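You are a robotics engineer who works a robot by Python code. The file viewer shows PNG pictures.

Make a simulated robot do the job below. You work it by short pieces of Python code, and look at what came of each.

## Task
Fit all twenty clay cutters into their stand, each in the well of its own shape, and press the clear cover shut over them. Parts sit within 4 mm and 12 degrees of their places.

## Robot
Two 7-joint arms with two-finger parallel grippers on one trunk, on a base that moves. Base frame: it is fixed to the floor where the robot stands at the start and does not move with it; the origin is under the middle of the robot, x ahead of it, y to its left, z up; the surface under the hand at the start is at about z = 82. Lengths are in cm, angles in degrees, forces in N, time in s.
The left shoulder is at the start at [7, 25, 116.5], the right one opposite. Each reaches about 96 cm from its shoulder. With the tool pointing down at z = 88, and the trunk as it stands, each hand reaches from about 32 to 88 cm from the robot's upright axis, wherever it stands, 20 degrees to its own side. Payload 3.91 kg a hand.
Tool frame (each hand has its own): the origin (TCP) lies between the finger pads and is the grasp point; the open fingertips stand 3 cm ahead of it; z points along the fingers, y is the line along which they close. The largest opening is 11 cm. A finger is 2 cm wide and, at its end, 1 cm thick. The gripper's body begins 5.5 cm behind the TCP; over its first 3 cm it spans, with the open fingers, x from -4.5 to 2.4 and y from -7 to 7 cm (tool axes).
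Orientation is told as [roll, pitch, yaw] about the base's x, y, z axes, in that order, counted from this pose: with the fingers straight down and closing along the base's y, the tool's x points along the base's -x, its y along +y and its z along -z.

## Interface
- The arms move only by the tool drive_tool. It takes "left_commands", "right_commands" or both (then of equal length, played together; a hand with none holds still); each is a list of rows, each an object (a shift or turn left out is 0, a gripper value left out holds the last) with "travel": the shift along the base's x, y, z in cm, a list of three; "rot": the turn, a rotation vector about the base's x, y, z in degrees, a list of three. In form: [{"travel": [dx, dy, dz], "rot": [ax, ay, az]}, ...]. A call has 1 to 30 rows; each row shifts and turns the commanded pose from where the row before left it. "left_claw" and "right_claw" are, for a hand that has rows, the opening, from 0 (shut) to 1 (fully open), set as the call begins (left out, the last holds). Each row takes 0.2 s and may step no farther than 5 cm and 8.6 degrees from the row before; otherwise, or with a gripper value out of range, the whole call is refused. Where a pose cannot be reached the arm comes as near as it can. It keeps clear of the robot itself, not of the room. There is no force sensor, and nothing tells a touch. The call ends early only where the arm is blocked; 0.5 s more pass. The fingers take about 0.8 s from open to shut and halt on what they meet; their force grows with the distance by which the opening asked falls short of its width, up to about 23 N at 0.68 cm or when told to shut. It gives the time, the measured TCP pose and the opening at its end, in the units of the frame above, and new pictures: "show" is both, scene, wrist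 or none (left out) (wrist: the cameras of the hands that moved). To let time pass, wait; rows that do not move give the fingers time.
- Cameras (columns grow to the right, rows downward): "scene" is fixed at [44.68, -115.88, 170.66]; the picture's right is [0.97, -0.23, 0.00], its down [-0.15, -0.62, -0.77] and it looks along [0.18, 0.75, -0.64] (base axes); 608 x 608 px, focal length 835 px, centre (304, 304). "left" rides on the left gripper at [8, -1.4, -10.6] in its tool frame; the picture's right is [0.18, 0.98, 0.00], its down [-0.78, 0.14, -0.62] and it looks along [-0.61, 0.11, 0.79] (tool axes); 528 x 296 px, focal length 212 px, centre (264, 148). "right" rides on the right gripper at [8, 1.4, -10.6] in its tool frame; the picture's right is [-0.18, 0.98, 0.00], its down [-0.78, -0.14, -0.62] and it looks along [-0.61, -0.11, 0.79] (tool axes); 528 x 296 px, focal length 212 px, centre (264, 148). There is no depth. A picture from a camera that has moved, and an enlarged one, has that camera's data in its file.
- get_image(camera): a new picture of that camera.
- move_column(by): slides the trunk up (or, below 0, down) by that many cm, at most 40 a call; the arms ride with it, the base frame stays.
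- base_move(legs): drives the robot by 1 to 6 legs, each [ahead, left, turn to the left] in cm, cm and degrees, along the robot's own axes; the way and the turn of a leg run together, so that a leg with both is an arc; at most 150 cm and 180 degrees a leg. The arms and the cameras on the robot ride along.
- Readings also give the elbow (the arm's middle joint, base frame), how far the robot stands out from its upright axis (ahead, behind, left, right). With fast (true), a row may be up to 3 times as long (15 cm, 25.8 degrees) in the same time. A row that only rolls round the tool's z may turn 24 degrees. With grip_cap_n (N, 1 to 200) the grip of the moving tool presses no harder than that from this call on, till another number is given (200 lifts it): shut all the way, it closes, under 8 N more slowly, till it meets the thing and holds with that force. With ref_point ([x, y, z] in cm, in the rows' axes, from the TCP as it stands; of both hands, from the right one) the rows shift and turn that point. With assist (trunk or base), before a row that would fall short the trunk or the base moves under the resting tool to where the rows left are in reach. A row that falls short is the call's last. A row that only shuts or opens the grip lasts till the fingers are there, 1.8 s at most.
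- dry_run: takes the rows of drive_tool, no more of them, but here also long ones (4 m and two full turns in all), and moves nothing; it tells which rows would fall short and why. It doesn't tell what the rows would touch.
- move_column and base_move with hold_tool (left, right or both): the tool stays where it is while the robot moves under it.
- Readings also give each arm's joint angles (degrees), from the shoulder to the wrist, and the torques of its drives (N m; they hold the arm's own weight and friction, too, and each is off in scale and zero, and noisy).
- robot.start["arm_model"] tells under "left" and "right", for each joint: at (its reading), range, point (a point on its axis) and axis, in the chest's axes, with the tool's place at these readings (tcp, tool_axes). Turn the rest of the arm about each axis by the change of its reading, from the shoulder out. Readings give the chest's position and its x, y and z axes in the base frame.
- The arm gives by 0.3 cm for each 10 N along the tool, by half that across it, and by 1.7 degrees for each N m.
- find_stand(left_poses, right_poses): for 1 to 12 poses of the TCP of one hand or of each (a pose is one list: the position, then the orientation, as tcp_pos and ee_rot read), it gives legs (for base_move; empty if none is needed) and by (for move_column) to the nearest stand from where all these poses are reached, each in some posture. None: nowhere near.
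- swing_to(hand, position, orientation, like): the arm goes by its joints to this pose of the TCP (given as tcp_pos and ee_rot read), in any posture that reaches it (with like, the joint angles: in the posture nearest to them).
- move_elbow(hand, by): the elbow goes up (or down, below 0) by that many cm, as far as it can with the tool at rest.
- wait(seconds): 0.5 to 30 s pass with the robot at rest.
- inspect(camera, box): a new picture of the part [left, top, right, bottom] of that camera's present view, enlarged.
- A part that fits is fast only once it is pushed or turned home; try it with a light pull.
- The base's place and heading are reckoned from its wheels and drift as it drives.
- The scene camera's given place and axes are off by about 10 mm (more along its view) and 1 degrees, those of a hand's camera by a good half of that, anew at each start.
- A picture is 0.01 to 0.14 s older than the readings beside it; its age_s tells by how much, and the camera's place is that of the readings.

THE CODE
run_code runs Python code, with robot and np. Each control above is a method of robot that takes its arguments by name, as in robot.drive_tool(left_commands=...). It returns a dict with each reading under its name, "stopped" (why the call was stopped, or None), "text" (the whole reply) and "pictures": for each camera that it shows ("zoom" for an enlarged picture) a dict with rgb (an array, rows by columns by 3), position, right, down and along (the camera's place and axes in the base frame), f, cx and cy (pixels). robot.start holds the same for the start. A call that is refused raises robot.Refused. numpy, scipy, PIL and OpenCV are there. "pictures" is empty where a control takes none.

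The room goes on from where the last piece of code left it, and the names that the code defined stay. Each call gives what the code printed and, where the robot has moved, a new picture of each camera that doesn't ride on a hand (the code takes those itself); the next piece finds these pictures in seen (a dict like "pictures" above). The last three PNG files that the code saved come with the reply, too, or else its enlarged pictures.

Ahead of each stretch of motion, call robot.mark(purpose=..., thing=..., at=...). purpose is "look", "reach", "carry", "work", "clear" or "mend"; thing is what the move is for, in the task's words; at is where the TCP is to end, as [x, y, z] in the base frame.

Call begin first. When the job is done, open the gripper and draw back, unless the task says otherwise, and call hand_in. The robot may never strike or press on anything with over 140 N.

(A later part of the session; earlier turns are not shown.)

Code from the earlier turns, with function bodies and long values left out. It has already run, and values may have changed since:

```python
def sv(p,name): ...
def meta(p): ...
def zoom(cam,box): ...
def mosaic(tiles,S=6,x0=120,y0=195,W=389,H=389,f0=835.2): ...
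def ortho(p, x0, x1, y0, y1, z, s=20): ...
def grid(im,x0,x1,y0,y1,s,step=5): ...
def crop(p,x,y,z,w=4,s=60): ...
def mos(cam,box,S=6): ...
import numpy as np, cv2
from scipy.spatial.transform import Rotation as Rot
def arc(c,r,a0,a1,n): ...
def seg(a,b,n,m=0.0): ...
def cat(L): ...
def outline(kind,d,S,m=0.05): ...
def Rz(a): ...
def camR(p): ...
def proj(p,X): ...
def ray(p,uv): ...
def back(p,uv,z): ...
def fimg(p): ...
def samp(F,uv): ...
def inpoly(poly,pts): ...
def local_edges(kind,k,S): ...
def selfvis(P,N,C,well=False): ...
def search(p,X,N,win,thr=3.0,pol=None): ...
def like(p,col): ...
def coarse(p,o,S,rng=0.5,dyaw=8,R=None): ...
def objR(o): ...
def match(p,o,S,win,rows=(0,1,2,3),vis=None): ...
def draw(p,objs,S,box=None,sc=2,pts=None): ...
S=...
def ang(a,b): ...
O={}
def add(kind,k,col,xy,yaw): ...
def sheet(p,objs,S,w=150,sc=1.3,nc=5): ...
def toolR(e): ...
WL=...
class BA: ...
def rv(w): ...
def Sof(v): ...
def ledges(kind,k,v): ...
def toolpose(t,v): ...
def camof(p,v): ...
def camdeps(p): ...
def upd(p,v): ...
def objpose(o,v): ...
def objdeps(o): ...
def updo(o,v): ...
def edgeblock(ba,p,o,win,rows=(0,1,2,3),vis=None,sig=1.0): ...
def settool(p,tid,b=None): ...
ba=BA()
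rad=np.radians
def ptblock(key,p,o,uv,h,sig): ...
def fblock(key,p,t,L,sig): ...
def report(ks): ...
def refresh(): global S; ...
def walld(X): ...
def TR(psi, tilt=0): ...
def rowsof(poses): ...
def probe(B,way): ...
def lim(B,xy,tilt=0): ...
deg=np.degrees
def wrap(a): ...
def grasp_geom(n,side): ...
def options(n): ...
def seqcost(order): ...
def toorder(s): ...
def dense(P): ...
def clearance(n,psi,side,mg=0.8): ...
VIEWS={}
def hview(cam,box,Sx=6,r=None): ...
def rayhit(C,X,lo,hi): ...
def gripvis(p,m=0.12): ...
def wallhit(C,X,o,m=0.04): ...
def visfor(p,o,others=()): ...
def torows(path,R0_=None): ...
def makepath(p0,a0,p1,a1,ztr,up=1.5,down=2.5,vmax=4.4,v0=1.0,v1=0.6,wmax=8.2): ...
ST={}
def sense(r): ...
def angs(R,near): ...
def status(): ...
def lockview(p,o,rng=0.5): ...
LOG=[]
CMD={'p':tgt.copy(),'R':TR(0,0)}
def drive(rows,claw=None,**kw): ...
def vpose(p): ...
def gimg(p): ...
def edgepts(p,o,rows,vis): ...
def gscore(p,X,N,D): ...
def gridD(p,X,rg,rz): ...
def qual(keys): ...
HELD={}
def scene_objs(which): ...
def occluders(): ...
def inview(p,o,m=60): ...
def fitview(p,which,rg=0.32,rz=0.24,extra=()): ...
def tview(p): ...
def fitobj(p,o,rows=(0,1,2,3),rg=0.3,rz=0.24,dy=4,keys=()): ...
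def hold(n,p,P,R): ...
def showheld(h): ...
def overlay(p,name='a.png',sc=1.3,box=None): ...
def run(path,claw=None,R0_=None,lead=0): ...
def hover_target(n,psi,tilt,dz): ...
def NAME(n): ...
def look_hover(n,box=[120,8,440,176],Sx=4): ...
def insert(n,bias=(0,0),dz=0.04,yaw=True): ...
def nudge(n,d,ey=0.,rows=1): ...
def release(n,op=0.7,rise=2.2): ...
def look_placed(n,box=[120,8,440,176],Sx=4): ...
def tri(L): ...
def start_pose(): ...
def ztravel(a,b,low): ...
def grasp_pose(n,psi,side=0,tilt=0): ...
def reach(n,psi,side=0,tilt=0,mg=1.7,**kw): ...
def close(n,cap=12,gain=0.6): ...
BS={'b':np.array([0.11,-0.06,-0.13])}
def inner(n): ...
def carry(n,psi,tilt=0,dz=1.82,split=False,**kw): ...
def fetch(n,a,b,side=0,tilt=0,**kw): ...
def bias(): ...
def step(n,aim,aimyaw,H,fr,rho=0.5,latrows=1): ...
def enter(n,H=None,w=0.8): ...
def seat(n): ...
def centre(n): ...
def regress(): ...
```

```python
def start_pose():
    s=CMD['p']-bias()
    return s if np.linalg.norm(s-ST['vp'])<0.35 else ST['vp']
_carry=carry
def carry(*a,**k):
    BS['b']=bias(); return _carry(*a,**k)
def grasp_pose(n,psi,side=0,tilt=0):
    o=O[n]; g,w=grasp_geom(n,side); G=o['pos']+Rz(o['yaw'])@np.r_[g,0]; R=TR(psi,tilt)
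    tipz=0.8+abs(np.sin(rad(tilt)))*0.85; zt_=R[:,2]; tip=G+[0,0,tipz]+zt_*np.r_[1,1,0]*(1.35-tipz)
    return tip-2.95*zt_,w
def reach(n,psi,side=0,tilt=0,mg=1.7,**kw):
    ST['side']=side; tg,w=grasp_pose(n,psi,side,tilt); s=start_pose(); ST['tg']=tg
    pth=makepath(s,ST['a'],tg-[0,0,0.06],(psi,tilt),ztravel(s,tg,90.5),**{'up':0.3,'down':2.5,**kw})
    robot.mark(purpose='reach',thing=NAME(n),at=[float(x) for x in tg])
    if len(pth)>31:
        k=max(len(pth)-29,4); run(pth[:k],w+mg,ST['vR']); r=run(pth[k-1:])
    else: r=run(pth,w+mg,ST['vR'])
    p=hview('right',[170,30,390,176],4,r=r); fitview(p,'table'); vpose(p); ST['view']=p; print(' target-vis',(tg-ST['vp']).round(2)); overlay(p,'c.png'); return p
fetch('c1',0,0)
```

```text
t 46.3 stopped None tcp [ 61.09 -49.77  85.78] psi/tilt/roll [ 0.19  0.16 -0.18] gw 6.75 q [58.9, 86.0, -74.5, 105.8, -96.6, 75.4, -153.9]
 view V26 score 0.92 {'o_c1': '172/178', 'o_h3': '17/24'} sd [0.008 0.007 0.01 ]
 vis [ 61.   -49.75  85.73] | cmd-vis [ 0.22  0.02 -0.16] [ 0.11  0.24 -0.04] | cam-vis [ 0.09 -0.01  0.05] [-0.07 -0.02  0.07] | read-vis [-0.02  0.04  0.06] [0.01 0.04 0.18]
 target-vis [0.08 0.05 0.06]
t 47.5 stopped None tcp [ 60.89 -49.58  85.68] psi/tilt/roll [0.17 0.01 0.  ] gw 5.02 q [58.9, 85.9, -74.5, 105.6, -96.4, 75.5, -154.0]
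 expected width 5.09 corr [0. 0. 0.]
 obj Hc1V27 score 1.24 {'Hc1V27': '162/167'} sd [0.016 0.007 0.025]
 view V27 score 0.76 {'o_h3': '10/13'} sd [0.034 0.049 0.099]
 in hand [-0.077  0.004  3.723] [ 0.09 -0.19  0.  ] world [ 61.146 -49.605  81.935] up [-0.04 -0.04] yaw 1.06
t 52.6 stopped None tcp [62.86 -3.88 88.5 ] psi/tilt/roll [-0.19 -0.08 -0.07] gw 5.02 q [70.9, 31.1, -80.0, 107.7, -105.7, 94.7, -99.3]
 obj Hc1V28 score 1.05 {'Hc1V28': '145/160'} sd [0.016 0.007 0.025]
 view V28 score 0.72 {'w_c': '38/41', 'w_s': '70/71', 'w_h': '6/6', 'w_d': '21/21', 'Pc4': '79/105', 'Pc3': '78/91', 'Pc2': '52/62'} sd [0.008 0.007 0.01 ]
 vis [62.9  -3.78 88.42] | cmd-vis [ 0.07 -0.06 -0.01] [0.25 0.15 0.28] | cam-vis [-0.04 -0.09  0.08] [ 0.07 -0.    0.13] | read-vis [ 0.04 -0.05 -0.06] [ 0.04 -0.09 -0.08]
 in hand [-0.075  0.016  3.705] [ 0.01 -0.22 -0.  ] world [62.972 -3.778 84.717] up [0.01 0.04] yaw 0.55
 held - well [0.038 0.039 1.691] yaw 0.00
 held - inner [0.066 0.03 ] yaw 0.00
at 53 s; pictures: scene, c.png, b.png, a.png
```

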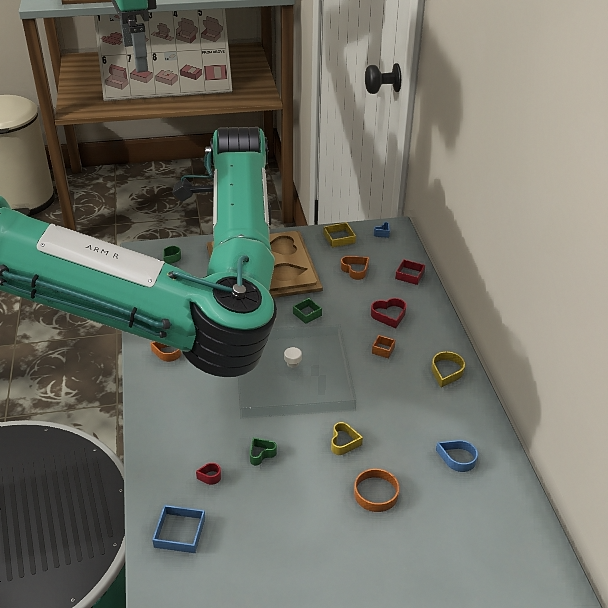

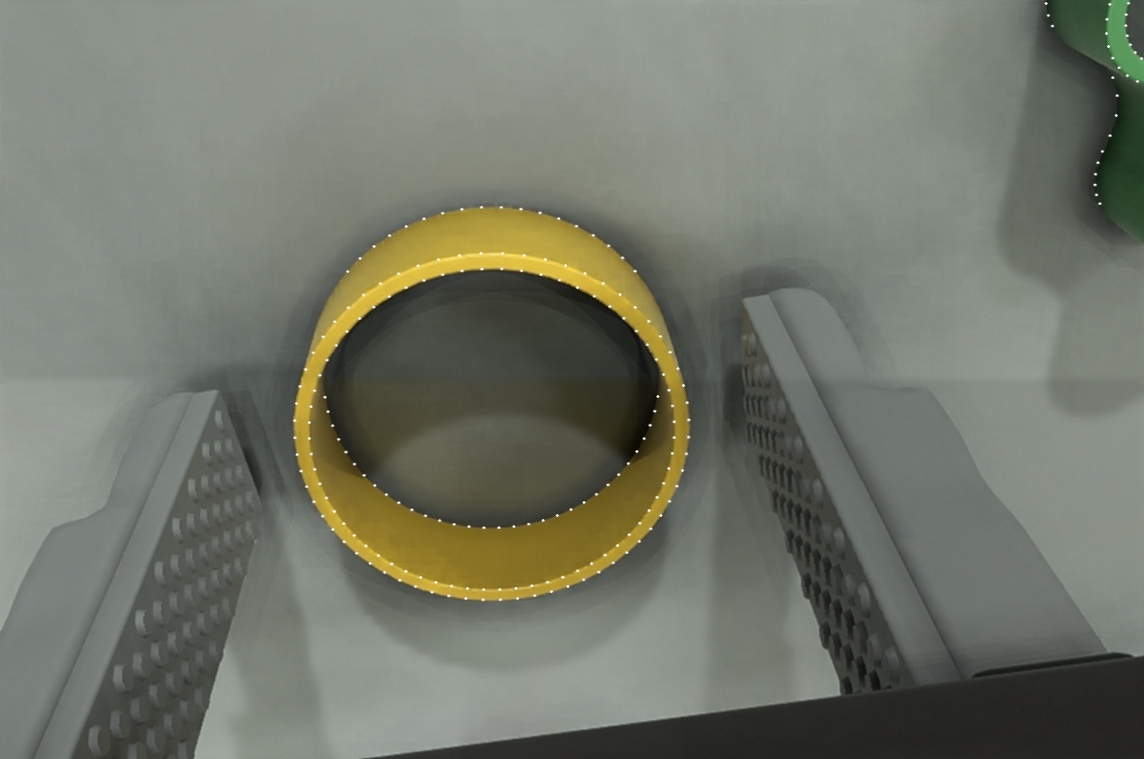

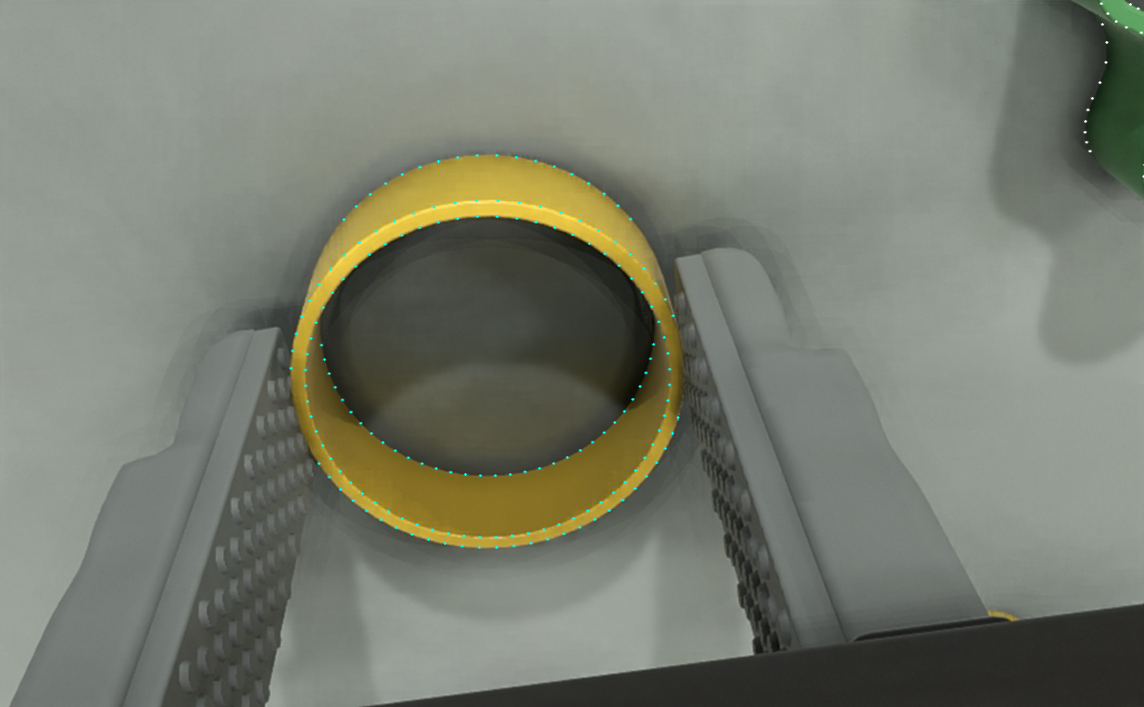

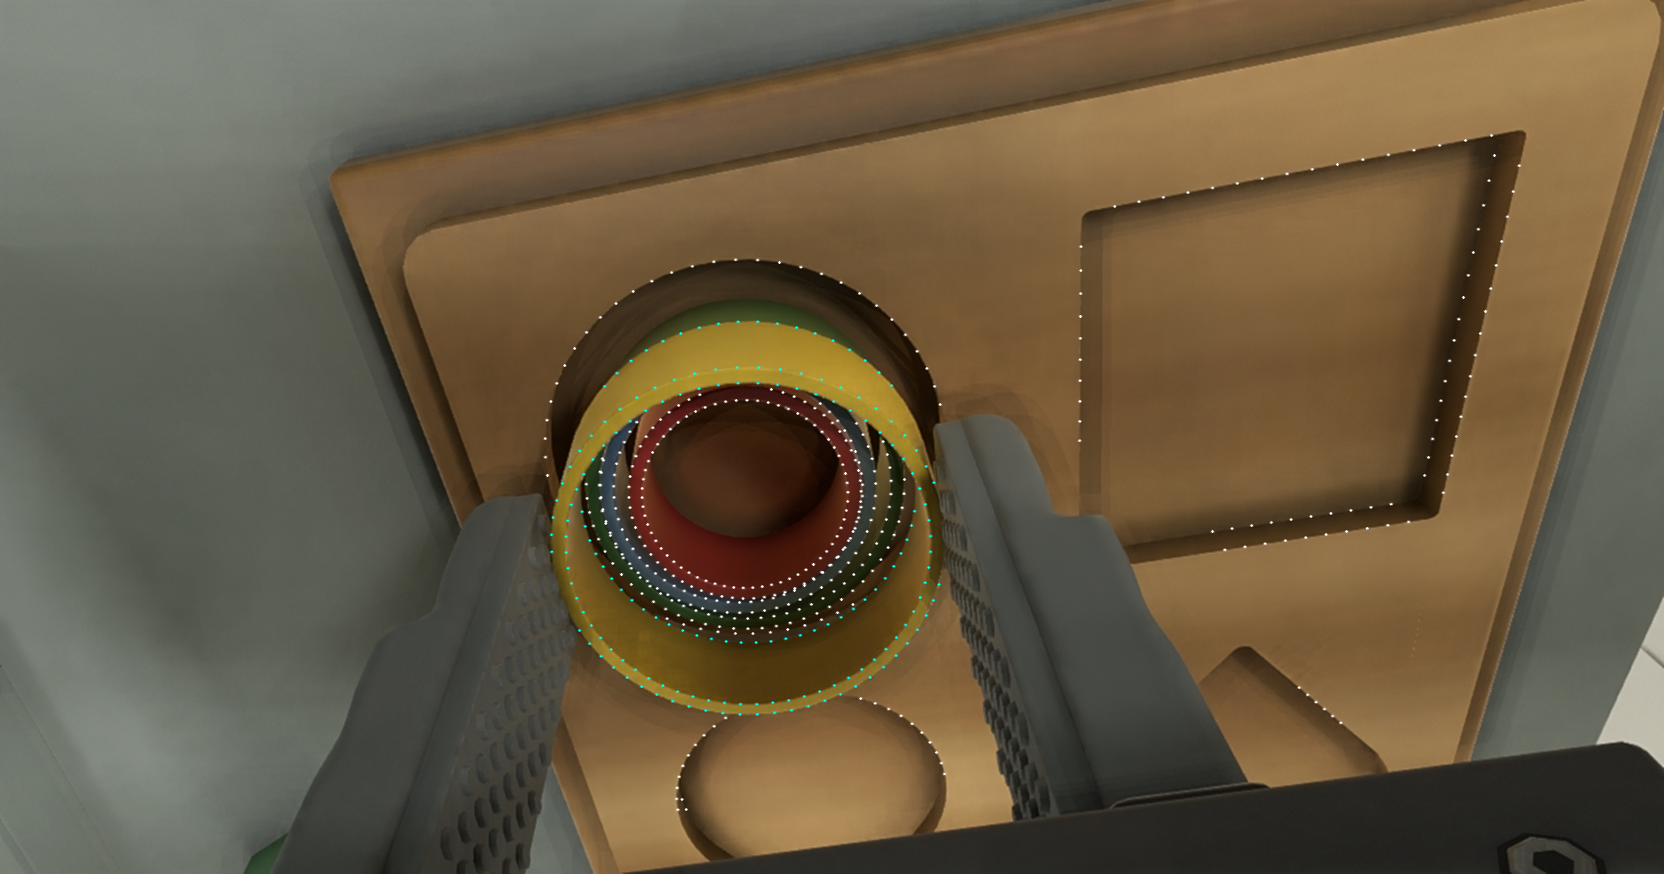

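```python
import io as _io, contextlib
_ov=overlay
def overlay(p,name='a.png',sc=1.0,box=None):
    if name=='a.png' or ST.get('dbg'): _ov(p,name,sc,box)
def finish(n,entered=False):
    if not entered:
        enter(n)
        if ST['slip']>0.08 or ST['short']>0.22: print('STOP after enter'); return False
    seat(n)
    if ST['slip']>0.08 or ST['short']>0.22: print('STOP after seat'); return False
    if n[1]!='0' and (np.linalg.norm(ST['e'][:2])>(0.09 if n[1]=='1' else 0.12) or abs(ST['ey'])>1.2 or ST['e'][2]>0.2):
        centre(n)
        if np.linalg.norm(ST['e'][:2])>0.15: print('STOP after centre'); return False
    release(n); look_placed(n); return True
finish('c1')
```

```text
step [-0.046 -0.025] -0.68 yaw 0.00 dev [-0.06 -0.03  0.13]
t 53.7 stopped None tcp [62.93 -3.8  87.76] psi/tilt/roll [-0.33 -0.16 -0.16] gw 5.02 q [70.4, 31.2, -80.4, 107.5, -106.2, 94.2, -99.5]
 obj Hc1V29 score 1.06 {'Hc1V29': '139/159'} sd [0.016 0.008 0.025]
 view V29 score 0.77 {'w_c': '24/25', 'w_s': '68/69', 'w_h': '3/3', 'w_d': '21/21', 'Pc4': '99/127', 'Pc3': '93/115', 'Pc2': '54/67'} sd [0.006 0.006 0.01 ]
 vis [62.85 -3.9  87.83] | cmd-vis [ 0.08  0.04 -0.1 ] [0.29 0.13 0.29] | cam-vis [ 0.08  0.11 -0.07] [0.03 0.06 0.  ] | read-vis [ 0.06 -0.08  0.03] [ 0.09 -0.1  -0.07]
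 in hand [-0.066  0.018  3.695] [-0.01 -0.03 -0.  ] world [62.909 -3.899 84.134] up [0.21 0.06] yaw 0.54
 held - well [-0.025 -0.081  1.107] yaw 0.00
 slip 0.01 short 0.01
 step [0.054 0.042] -1.09 yaw 0.00 dev [-0.05  0.06  0.04]
t 55.0 stopped None tcp [62.84 -3.66 86.76] psi/tilt/roll [-0.27 -0.11 -0.03] gw 5.02 q [69.7, 31.0, -81.0, 107.1, -107.1, 93.4, -99.6]
 obj Hc1V30 score 1.10 {'Hc1V30': '133/151'} sd [0.016 0.008 0.023]
 view V30 score 0.89 {'w_c': '22/23', 'w_s': '63/66', 'w_d': '16/16', 'Pc4': '113/128', 'Pc3': '113/128', 'Pc2': '106/127'} sd [0.005 0.004 0.01 ]
 vis [62.86 -3.78 86.8 ] | cmd-vis [ 0.12 -0.04 -0.16] [0.16 0.12 0.26] | cam-vis [-0.02  0.12 -0.04] [ 0.02 -0.01  0.03] | read-vis [ 0.03 -0.05  0.  ] [-0.05 -0.02 -0.1 ]
 in hand [-0.068  0.018  3.695] [-0.11 -0.16 -0.  ] world [62.919 -3.77  83.103] up [ 0.1  -0.17] yaw 0.57
 held - well [-0.015  0.048  0.077] yaw 0.00
 slip 0.01 short 0.04
t 56.7 stopped None tcp [62.75 -3.63 89.05] psi/tilt/roll [-0.22 -0.11 -0.13] gw 5.75 q [71.4, 30.9, -79.8, 107.8, -105.1, 95.2, -98.9]
 view V31 score 0.78 {'w_c': '40/42', 'w_s': '61/62', 'w_d': '31/31'} sd [0.01  0.01  0.014]
 vis [62.81 -3.63 88.95] | cmd-vis [ 0.17 -0.2  -0.12] [0.2  0.11 0.3 ] | cam-vis [-0.06  0.01  0.1 ] [-0.04 -0.02  0.12] | read-vis [-0.05 -0.08  0.02] [-0.   -0.03 -0.06]
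 obj Pc1 score 1.25 {'Pc1': '136/142'} sd [0.005 0.006 0.002]
 obj Pc2 score 1.20 {'Pc2': '111/127'} sd [0.005 0.006 0.002]
 obj Pc3 score 1.29 {'Pc3': '124/128'} sd [0.005 0.005 0.002]
 obj Pc4 score 1.22 {'Pc4': '113/127'} sd [0.005 0.006 0.002]
   c1 off [-0.014  0.066] yaw 0.00
   c2 off [-0.033  0.011] yaw 0.00
   c3 off [-0.037 -0.086] yaw 0.00
   c4 off [ 0.024 -0.006] yaw 0.00
at 57 s; pictures: scene, a.png
```

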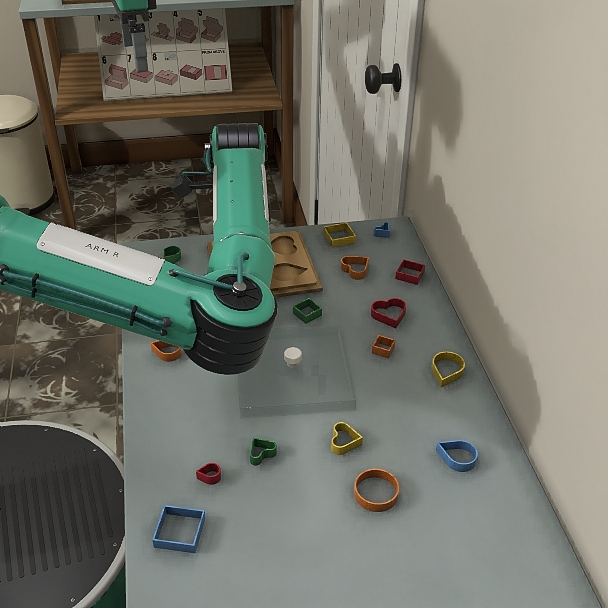

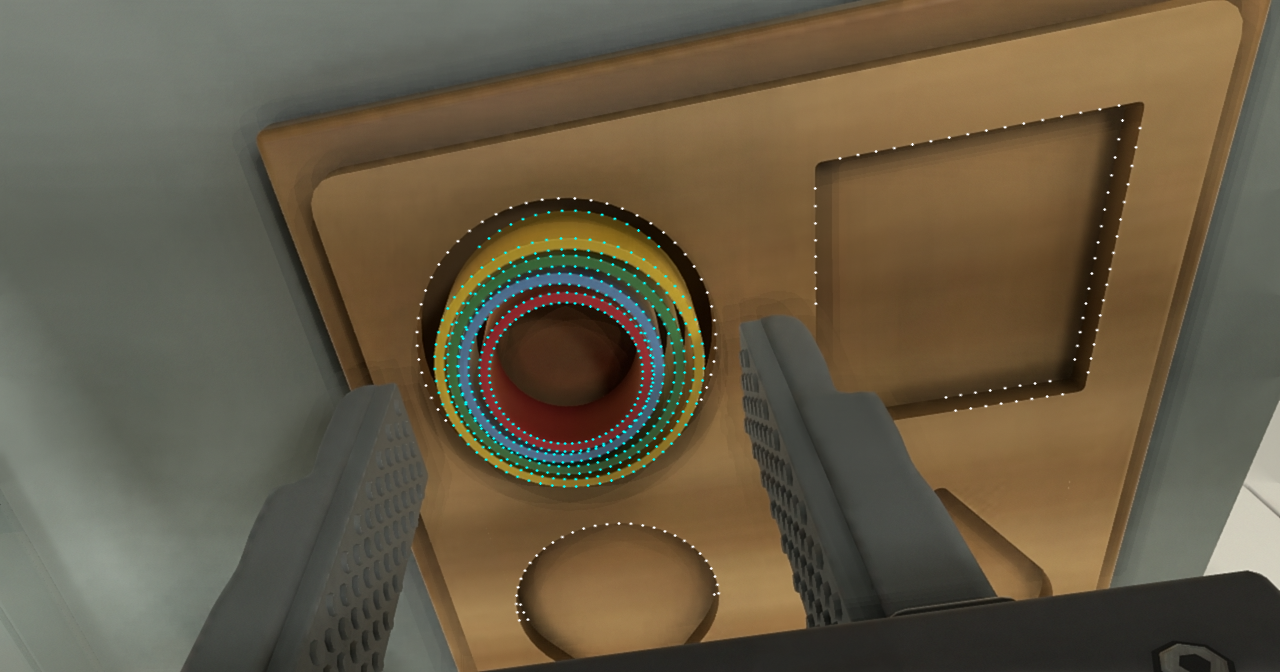

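```python
def fetch(n,a,b,side=0,tilt=0,dz=1.9,**kw):
    reach(n,a,side,tilt); assert np.abs(ST['tg']-ST['vp']).max()<0.45
    close(n); assert abs(ST['gw']-grasp_geom(n,side)[1])<0.2
    carry(n,b,tilt,dz=dz,**kw); look_hover(n); io,iy=inner(n); print(' held - inner',(ST['e'][:2]-io).round(3),'yaw %.2f'%(ST['ey']-iy))
def enter(n,H=None,w=0.8):
    io,iy=inner(n); step(n,io*w,iy*w,H or (0.78 if n[1]=='0' else 1.1),(0.08,0.22,0.3,0.27,0.13) if n[1]=='0' else (0.1,0.25,0.35,0.3),rho=0.7)
fetch('c0',-8,-8)
```

```text
t 61.0 stopped None tcp [ 71.25 -50.69  86.19] psi/tilt/roll [-8.01 -0.04  0.35] gw 7.45 q [64.1, 72.7, -73.2, 86.1, -96.7, 81.3, -153.3]
 view V32 score 0.91 {'o_c0': '172/175', 'o_h2': '41/44'} sd [0.008 0.008 0.01 ]
 vis [ 71.21 -50.77  86.03] | cmd-vis [ 0.29 -0.04 -0.43] [-0.11  0.06  0.25] | cam-vis [0.05 0.08 0.16] [ 0.02 -0.03 -0.05] | read-vis [0.1  0.08 0.02] [-0.1   0.15 -0.04]
 target-vis [ 0.16  0.   -0.23]
t 62.1 stopped None tcp [ 71.45 -50.6   85.76] psi/tilt/roll [-7.94  0.08  0.42] gw 5.64 q [63.9, 72.6, -73.3, 85.9, -96.8, 80.8, -153.4]
 expected width 5.69 corr [ 0.1   0.   -0.14]
 obj Hc0V33 score 1.20 {'Hc0V33': '161/167'} sd [0.015 0.007 0.024]
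 view V33 score 0.91 {'o_h2': '31/31'} sd [0.114 0.048 0.092]
 in hand [-0.041 -0.006  3.772] [0.09 0.06 0.  ] world [ 71.532 -50.683  82.011] up [-0.1   0.06] yaw -0.14
t 66.9 stopped None tcp [62.92 -3.53 88.58] psi/tilt/roll [-7.97  0.    0.07] gw 5.68 q [71.3, 30.9, -79.9, 107.7, -105.4, 94.8, -91.4]
 obj Hc0V34 score 1.03 {'Hc0V34': '134/152'} sd [0.016 0.007 0.024]
 view V34 score 0.78 {'w_c': '22/23', 'w_s': '70/71', 'w_h': '19/19', 'w_d': '22/23', 'Pc4': '104/127', 'Pc3': '95/120', 'Pc2': '78/94', 'Pc1': '60/75'} sd [0.007 0.006 0.009]
 vis [62.93 -3.6  88.64] | cmd-vis [ 0.09 -0.2  -0.08] [-0.11  0.13  0.24] | cam-vis [-0.01  0.07 -0.06] [0.07 0.05 0.01] | read-vis [0.03 0.06 0.04] [-0.08  0.18 -0.02]
 in hand [-0.04  -0.003  3.758] [0.14 0.16 0.  ] world [62.97  -3.612 84.885] up [0.09 0.45] yaw -0.11
 held - well [0.036 0.205 1.859] yaw 0.00
 held - inner [0.051 0.139] yaw 0.00
at 67 s; pictures: scene, a.png
```

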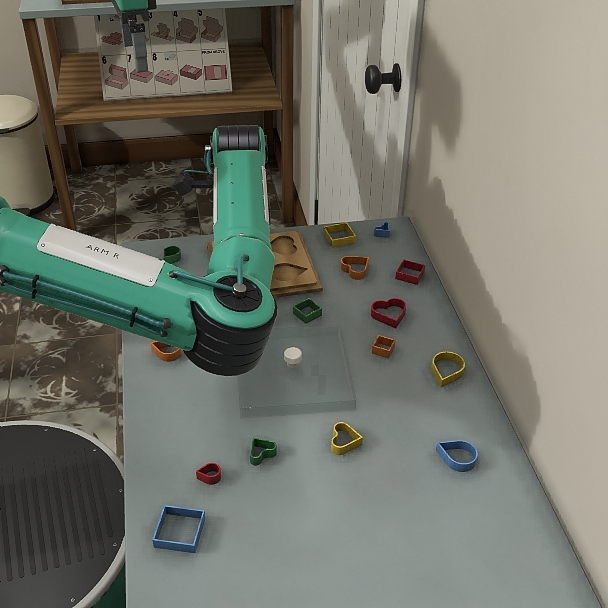

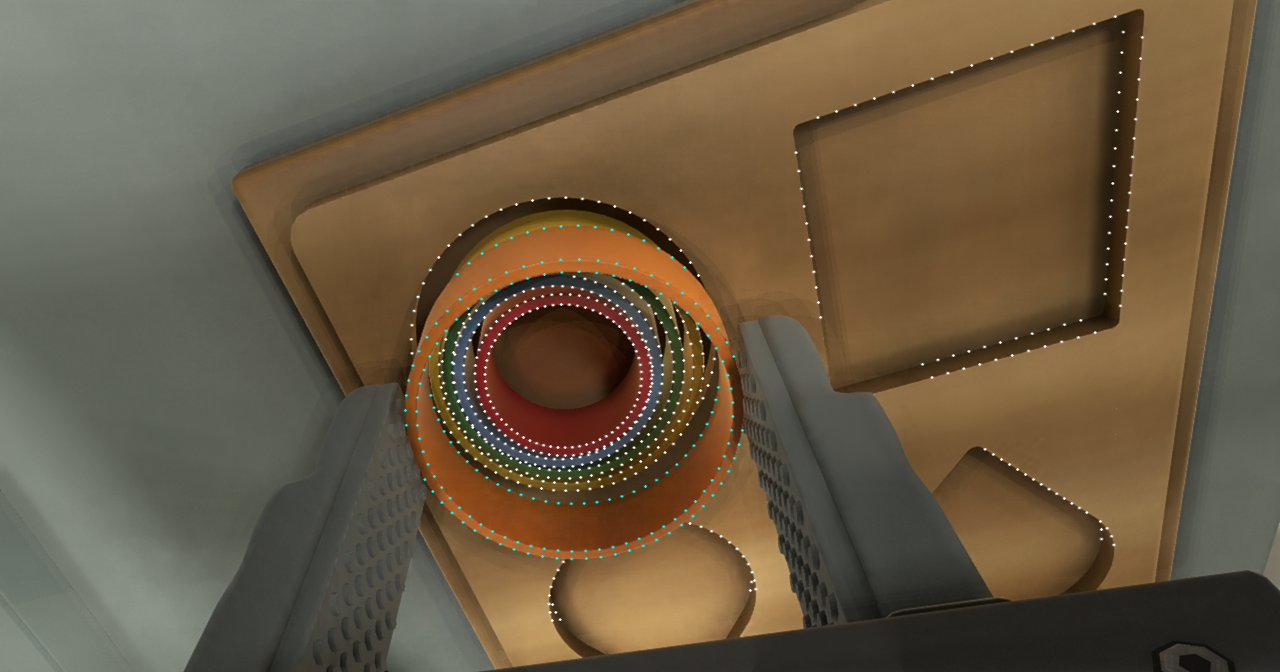

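```python
enter('c0')
```

```text
step [-0.036 -0.11 ] -1.11 yaw 0.00 dev [-0.04 -0.14  0.05]
t 68.8 stopped None tcp [62.89 -4.09 87.56] psi/tilt/roll [-7.99 -0.1  -0.5 ] gw 5.68 q [70.6, 31.2, -80.7, 107.6, -106.2, 94.4, -91.6]
 obj Hc0V35 score 1.05 {'Hc0V35': '128/156'} sd [0.015 0.008 0.024]
 view V35 score 0.79 {'w_c': '16/16', 'w_s': '74/74', 'w_h': '14/14', 'w_d': '19/19', 'Pc4': '115/128', 'Pc3': '111/128', 'Pc2': '87/127', 'Pc1': '19/62'} sd [0.005 0.006 0.01 ]
 vis [62.81 -3.96 87.59] | cmd-vis [ 0.17  0.04 -0.15] [ 0.43 -0.05  0.24] | cam-vis [ 0.08 -0.14 -0.03] [0.06 0.05 0.  ] | read-vis [ 0.   -0.07  0.15] [0.05 0.05 0.09]
 in hand [-0.028 -0.001  3.743] [0.01 0.36 0.  ] world [62.826 -3.999 83.849] up [0.45 0.82] yaw -0.12
 held - well [-0.108 -0.181  0.823] yaw 0.00
 slip 0.01 short 0.04
at 69 s; pictures: scene, a.png
```

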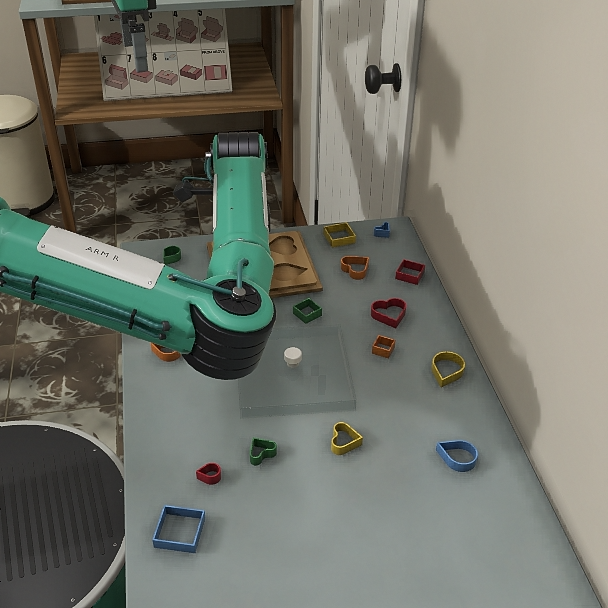

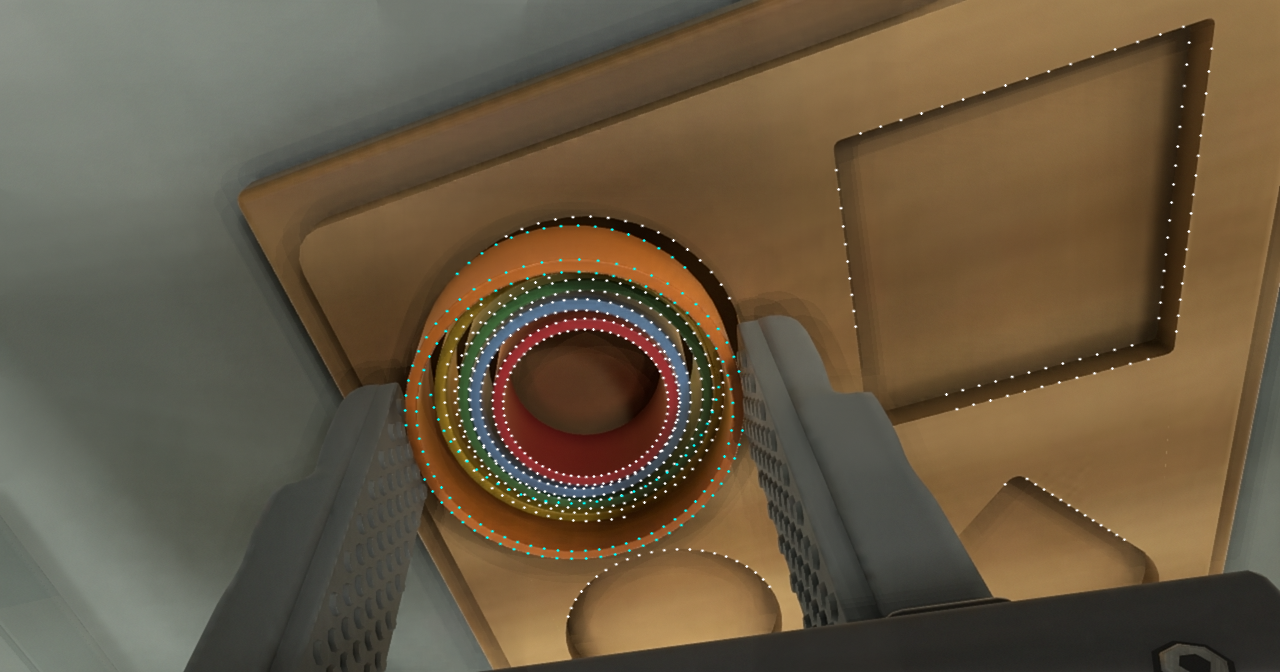

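```python
step('c0',np.zeros(2),0.,0.72,(0.5,0.5),0.5,2)
```

```text
step [0.087 0.134] -0.09 yaw 0.00 dev [ 0.04  0.1  -0.01]
t 69.6 stopped None tcp [62.75 -3.83 87.48] psi/tilt/roll [-8.03 -0.19 -0.49] gw 5.68 q [70.5, 31.0, -80.7, 107.3, -106.3, 94.3, -91.6]
 obj Hc0V36 score 1.03 {'Hc0V36': '125/155'} sd [0.016 0.008 0.024]
 view V36 score 0.81 {'w_c': '22/22', 'w_s': '73/73', 'w_h': '13/13', 'w_d': '19/19', 'Pc4': '115/128', 'Pc3': '112/128', 'Pc2': '92/128', 'Pc1': '19/56'} sd [0.005 0.005 0.009]
 vis [62.88 -3.85 87.49] | cmd-vis [ 0.18  0.07 -0.13] [ 0.44 -0.09  0.26] | cam-vis [-0.13  0.02 -0.01] [ 0.09  0.1  -0.02] | read-vis [0.03 0.05 0.07] [0.07 0.01 0.01]
 in hand [-0.027  0.001  3.742] [-0.11  0.33  0.  ] world [62.897 -3.886 83.743] up [0.44 0.72] yaw -0.14
 held - well [-0.037 -0.068  0.717] yaw 0.00
 slip 0.01 short -0.00
at 70 s; pictures: scene, a.png
```

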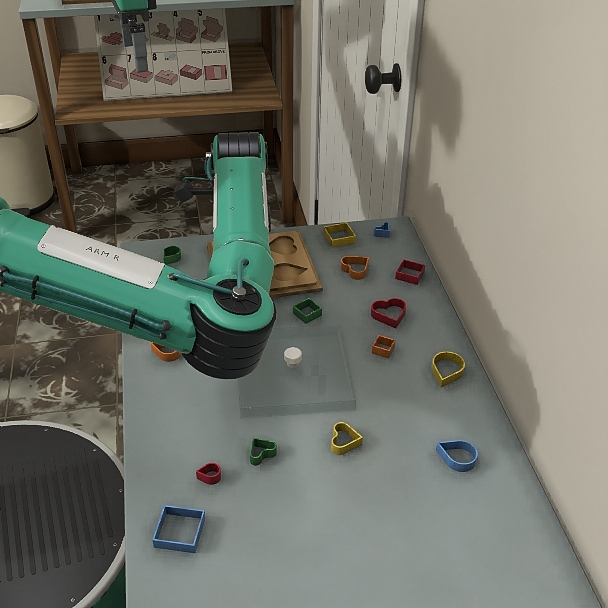

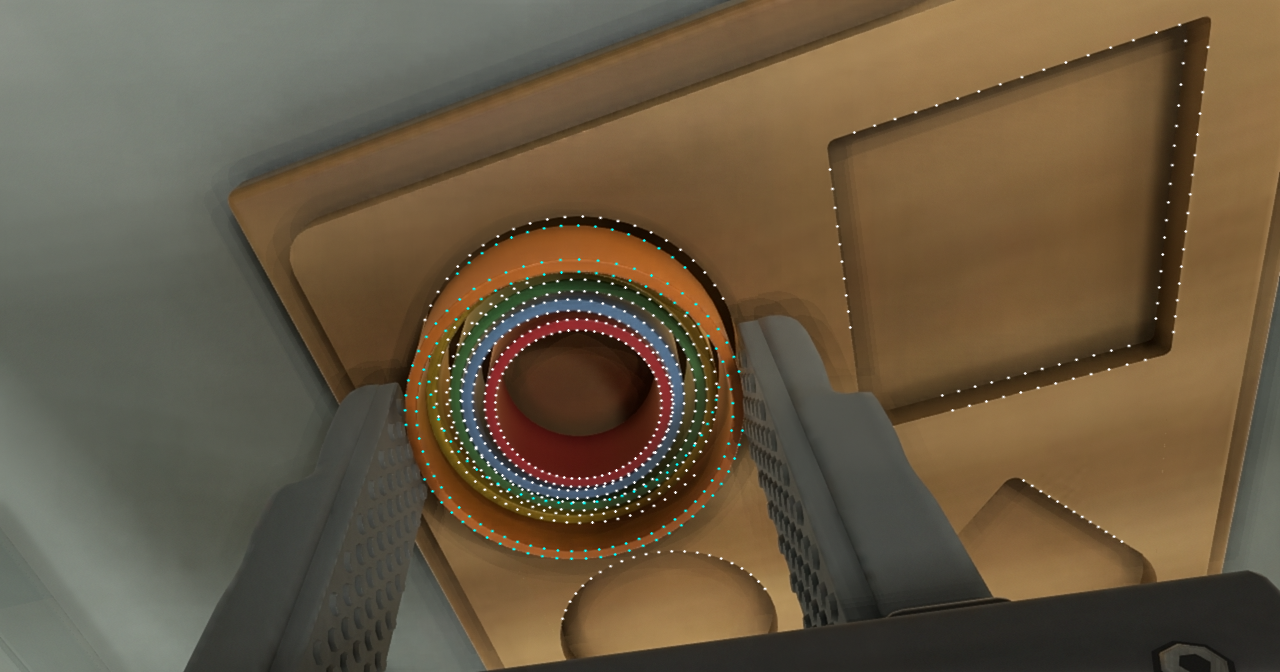

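```python
finish('c0',True)
```

```text
step [0.017 0.026] -0.68 yaw 0.00 dev [0.05 0.1  0.  ]
t 70.9 stopped None tcp [62.86 -3.64 86.76] psi/tilt/roll [-7.95 -0.01 -0.5 ] gw 5.68 q [70.0, 30.8, -81.1, 107.0, -107.0, 93.8, -91.7]
 obj Hc0V37 score 1.02 {'Hc0V37': '113/144'} sd [0.019 0.008 0.026]
 view V37 score 0.87 {'w_c': '17/22', 'w_s': '70/70', 'w_h': '9/9', 'w_d': '17/17', 'Pc4': '108/128', 'Pc3': '122/128', 'Pc2': '109/128', 'Pc1': '27/89'} sd [0.004 0.005 0.009]
 vis [62.9  -3.7  86.82] | cmd-vis [ 0.18 -0.05 -0.15] [ 0.39 -0.03  0.26] | cam-vis [-0.04  0.06 -0.06] [ 0.   -0.01  0.06] | read-vis [-0.12 -0.03  0.01] [-0.   -0.02  0.01]
 in hand [-0.035 -0.006  3.749] [-0.03  0.1   0.  ] world [62.93  -3.748 83.076] up [0.16 0.77] yaw -0.14
 held - well [-0.004  0.07   0.049] yaw 0.00
 slip 0.01 short 0.01
t 72.6 stopped None tcp [62.8  -3.75 89.23] psi/tilt/roll [-7.99 -0.03 -0.55] gw 6.37 q [71.8, 31.0, -79.9, 107.9, -104.8, 95.6, -91.2]
 view V38 score 0.78 {'w_c': '19/26', 'w_s': '67/67', 'w_h': '17/17', 'w_d': '36/38'} sd [0.009 0.01  0.015]
 vis [62.86 -3.84 89.12] | cmd-vis [ 0.22  0.09 -0.25] [ 0.37 -0.06  0.25] | cam-vis [-0.06  0.1   0.11] [-0.06 -0.02  0.  ] | read-vis [-0.14  0.01 -0.08] [-0.    0.05 -0.01]
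 obj Pc0 score 1.10 {'Pc0': '111/130'} sd [0.005 0.006 0.002]
 obj Pc1 score 1.28 {'Pc1': '119/127'} sd [0.005 0.005 0.002]
 obj Pc2 score 1.21 {'Pc2': '106/127'} sd [0.005 0.006 0.002]
 obj Pc3 score 1.30 {'Pc3': '125/128'} sd [0.005 0.005 0.002]
 obj Pc4 score 1.25 {'Pc4': '112/127'} sd [0.005 0.006 0.002]
   c0 off [-0.033  0.059] yaw 0.00
   c1 off [-0.008 -0.008] yaw 0.00
   c2 off [-0.03  -0.003] yaw 0.00
   c3 off [-0.03  -0.094] yaw 0.00
   c4 off [ 0.031 -0.015] yaw 0.00
at 73 s; pictures: scene, a.png
```

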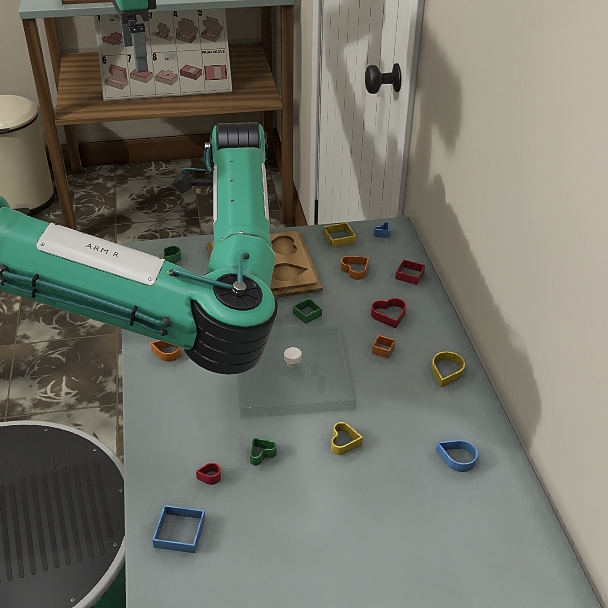

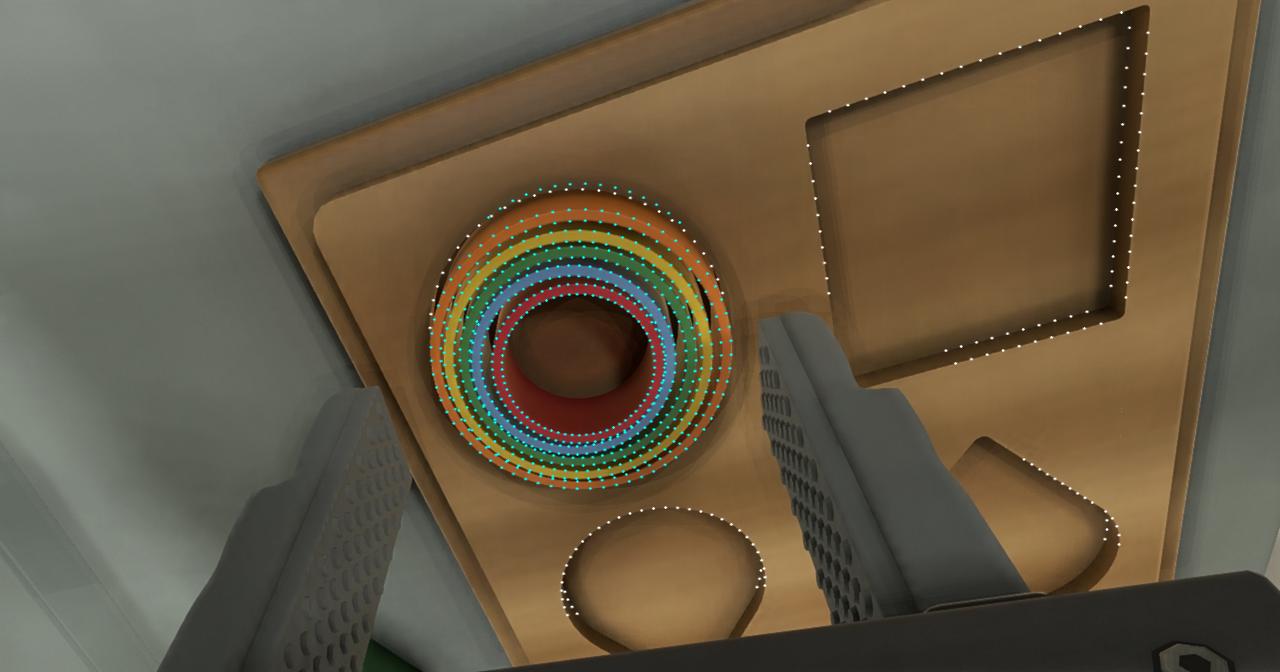

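```python
def rbias():
    L=np.array([Rot.from_matrix(l[2]@l[4].T).as_rotvec() for l in LOG]); w=0.93**np.arange(len(L))[::-1]; return (L*w[:,None]).sum(0)/w.sum()
def run(path,claw=None,R0_=None,lead=0):
    if R0_ is not None:
        R0_=rv(-rbias())@CMD['R']
        if Rot.from_matrix(R0_@ST['vR'].T).magnitude()>rad(1): R0_=ST['vR']; print('orientation from vis')
    rows=[{}]*lead+torows(path,R0_)
    assert len(rows)<=30,len(rows)
    d=robot.dry_run(right_commands=rows)['text']
    if 'every row' not in d: raise Exception(d)
    r=drive(rows,claw); ST['a']=tuple(path[-1][1:]); status(); return r
def standbox():
    p=dict(ST['pic']); p['tid']='tz'; ba.v['tz']=np.zeros(6); upd(p,ba.v); del ba.v['tz']
    X=np.vstack([outline(k,-.3,S)[0]@Rz(o['yaw'])[:2,:2].T+o['pos'][:2] for k,o in WL.items()]); X=np.vstack([np.c_[X,np.full(len(X),z)] for z in (83.6,84.6)])
    uv=proj(p,X); uv=uv[(uv[:,1]<176)&(uv[:,1]>0)]
    return [max(70,min(uv[:,0].min()-6,205)),max(0,min(uv[:,1].min()-6,55)),min(460,max(uv[:,0].max()+6,325)),178]
_lh,_lp=look_hover,look_placed
def look_hover(n): return _lh(n,standbox())
def look_placed(n): return _lp(n,standbox())
def yawof(n): return deg(O[n]['yaw'])
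fetch('s4',yawof('s4'),0)
```

```text
t 75.6 stopped None tcp [ 80.69 -25.    85.8 ] psi/tilt/roll [-37.84  -0.04  -0.08] gw 4.49 q [70.8, 43.2, -75.7, 78.8, -103.9, 88.1, -102.1]
 view V39 score 0.88 {'o_s4': '148/160', 'o_h0': '50/68'} sd [0.01  0.009 0.016]
 vis [ 80.69 -25.07  85.7 ] | cmd-vis [ 0.16  0.19 -0.12] [ 0.21 -0.08  0.1 ] | cam-vis [0.   0.07 0.1 ] [ 0.    0.03 -0.  ] | read-vis [ 0.03 -0.02 -0.04] [0.02 0.09 0.14]
 target-vis [0.01 0.21 0.09]
t 76.9 stopped None tcp [ 80.79 -24.8   85.63] psi/tilt/roll [-37.89   0.19  -0.03] gw 2.71 q [70.8, 43.1, -75.7, 78.9, -104.2, 88.0, -101.8]
 expected width 2.78 corr [0.01 0.13 0.06]
 obj Hs4V40 score 1.08 {'Hs4V40': '124/131'} sd [0.024 0.011 0.04 ]
 view V40 score 0.94 {'o_h0': '65/65'} sd [0.055 0.012 0.076]
 in hand [-0.017  0.007  3.631] [-0.58 -0.18 -0.09] world [ 80.842 -24.945  81.894] up [-0.71 -0.23] yaw -37.86
t 80.9 stopped None tcp [62.91  3.79 88.48] psi/tilt/roll [-0.62  0.06 -0.21] gw 2.71 q [72.9, 20.5, -82.0, 100.4, -105.6, 94.8, -95.2]
 obj Hs4V41 score 1.00 {'Hs4V41': '101/125'} sd [0.023 0.011 0.039]
 view V41 score 0.91 {'w_c': '19/22', 'w_s': '32/33', 'w_h': '18/18', 'w_d': '15/15', 'Pc4': '114/128', 'Pc3': '126/128', 'Pc2': '117/128', 'Pc1': '117/120', 'Pc0': '102/106'} sd [0.007 0.007 0.011]
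 vis [62.95  3.79 88.52] | cmd-vis [ 0.18 -0.05 -0.11] [0.31 0.11 0.17] | cam-vis [-0.04  0.   -0.03] [ 0.   -0.09 -0.04] | read-vis [-0.02 -0.06  0.  ] [-0.09 -0.03 -0.12]
 in hand [-0.006  0.022  3.614] [-0.21 -0.21 -0.14] world [62.959  3.802 84.904] up [-0.19 -0.05] yaw -0.49
 held - well [-0.041  0.023  1.877] yaw 0.03
 held - inner [-0.041  0.023] yaw 0.03
at 81 s; pictures: scene, a.png
```

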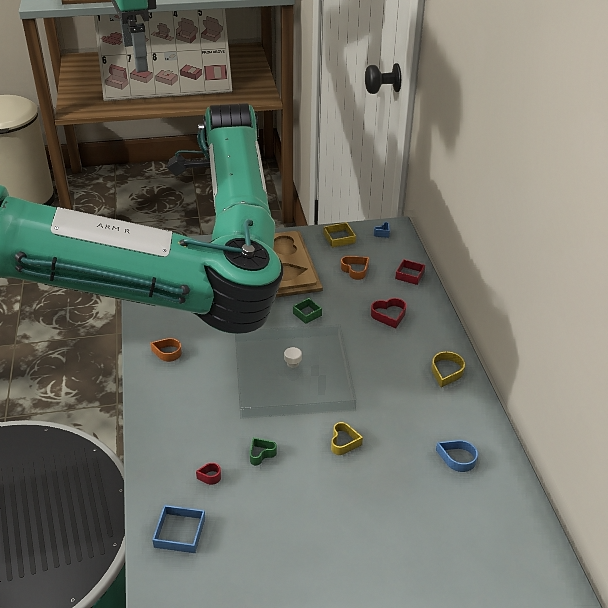

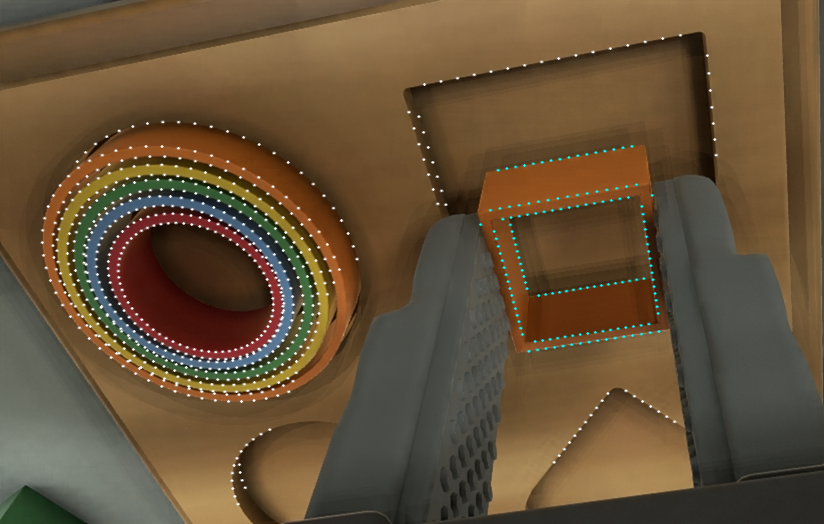

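```python
def reach(n,psi,side=0,tilt=0,mg=1.7,**kw):
    ST['side']=side; tg,w=grasp_pose(n,psi,side,tilt); tg=tg+[0,0,0.04]; s=start_pose(); ST['tg']=tg
    pth=makepath(s,ST['a'],tg,(psi,tilt),ztravel(s,tg,90.5),**{'up':0.3,'down':2.5,**kw})
    robot.mark(purpose='reach',thing=NAME(n),at=[float(x) for x in tg])
    if len(pth)>31:
        k=max(len(pth)-29,4); run(pth[:k],w+mg,ST['vR']); r=run(pth[k-1:])
    else: r=run(pth,w+mg,ST['vR'])
    p=hview('right',[170,30,390,176],4,r=r); fitview(p,'table',rg=0.39,rz=0.32); vpose(p); ST['view']=p; print(' target-vis',(tg-ST['vp']).round(2)); overlay(p,'c.png'); return p
def seat(n):
    fr=(0.06,0.14,0.22,0.24,0.18,0.11,0.05) if ST['e'][2]>1.5 else (0.12,0.28,0.33,0.2,0.07)
    step(n,np.zeros(2),0.,0.05,fr,0.6 if n[1]=='0' else 0.35,latrows=1 if n[1]=='0' else 2)
finish('s4',True)
```

```text
step [ 0.024 -0.01 ] -1.85 yaw 0.00 dev [ 0.03 -0.02  0.04]
t 82.6 stopped None tcp [63.05  3.71 86.64] psi/tilt/roll [-0.68 -0.04 -0.23] gw 2.71 q [71.7, 20.6, -83.0, 99.7, -107.0, 93.3, -95.8]
 obj Hs4V42 score 1.07 {'Hs4V42': '124/132'} sd [0.022 0.011 0.037]
 view V42 score 0.93 {'w_c': '20/22', 'w_s': '50/52', 'w_h': '6/6', 'w_d': '8/8', 'Pc4': '119/128', 'Pc3': '125/128', 'Pc2': '118/128', 'Pc1': '117/118', 'Pc0': '102/106'} sd [0.006 0.005 0.011]
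 vis [63.09  3.65 86.74] | cmd-vis [ 0.06  0.08 -0.18] [0.29 0.05 0.2 ] | cam-vis [-0.04  0.06 -0.1 ] [-0.04 -0.05 -0.07] | read-vis [-0.05 -0.11 -0.01] [-0.01  0.01 -0.09]
 in hand [-0.008  0.013  3.611] [-0.72 -0.2  -0.18] world [63.095  3.653 83.126] up [-0.13 -0.6 ] yaw -0.47
 held - well [ 0.095 -0.125  0.099] yaw 0.04
 slip 0.03 short 0.05
 step [-0.055  0.076] -0.04 yaw 0.00 dev [-0.08  0.1  -0.03]
t 83.4 stopped None tcp [63.01  3.79 86.77] psi/tilt/roll [-0.6   0.1  -0.16] gw 2.71 q [71.7, 20.5, -83.1, 99.9, -107.0, 93.4, -95.5]
 obj Hs4V43 score 1.04 {'Hs4V43': '126/132'} sd [0.022 0.011 0.037]
 view V43 score 0.93 {'w_c': '19/22', 'w_s': '47/49', 'w_h': '4/4', 'w_d': '5/5', 'Pc4': '115/128', 'Pc3': '124/128', 'Pc2': '113/128', 'Pc1': '113/114', 'Pc0': '97/102'} sd [0.007 0.005 0.012]
 vis [62.89  3.76 86.69] | cmd-vis [ 0.21  0.05 -0.17] [0.28 0.11 0.2 ] | cam-vis [0.12 0.03 0.08] [ 0.02 -0.13  0.  ] | read-vis [-0.05 -0.08  0.02] [-0.12 -0.03 -0.09]
 in hand [-0.005  0.014  3.606] [-0.84 -0.19 -0.21] world [62.892  3.758 83.085] up [-0.18 -0.72] yaw -0.44
 held - well [-0.108 -0.02   0.058] yaw 0.07
 slip 0.01 short 0.02
t 85.1 stopped None tcp [62.91  3.87 88.86] psi/tilt/roll [-0.64 -0.14 -0.34] gw 3.55 q [73.2, 20.3, -82.0, 100.4, -105.2, 95.0, -95.0]
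 view V44 score 0.94 {'w_c': '22/23', 'w_s': '44/44', 'w_h': '24/24', 'Pc4': '115/128', 'Pc3': '127/128', 'Pc2': '99/109', 'Pc1': '100/101', 'Pc0': '94/97'} sd [0.008 0.007 0.012]
 vis [62.89  3.88 88.77] | cmd-vis [ 0.21 -0.07 -0.05] [0.32 0.01 0.19] | cam-vis [ 0.02 -0.01  0.09] [-0.12  0.02 -0.04] | read-vis [ 0.01 -0.   -0.01] [-0.08 -0.03 -0.1 ]
 obj Ps4 score 1.12 {'Ps4': '120/144'} sd [0.005 0.006 0.006]
   s4 off [-0.052 -0.035] yaw -0.29
at 85 s; pictures: scene, a.png
```

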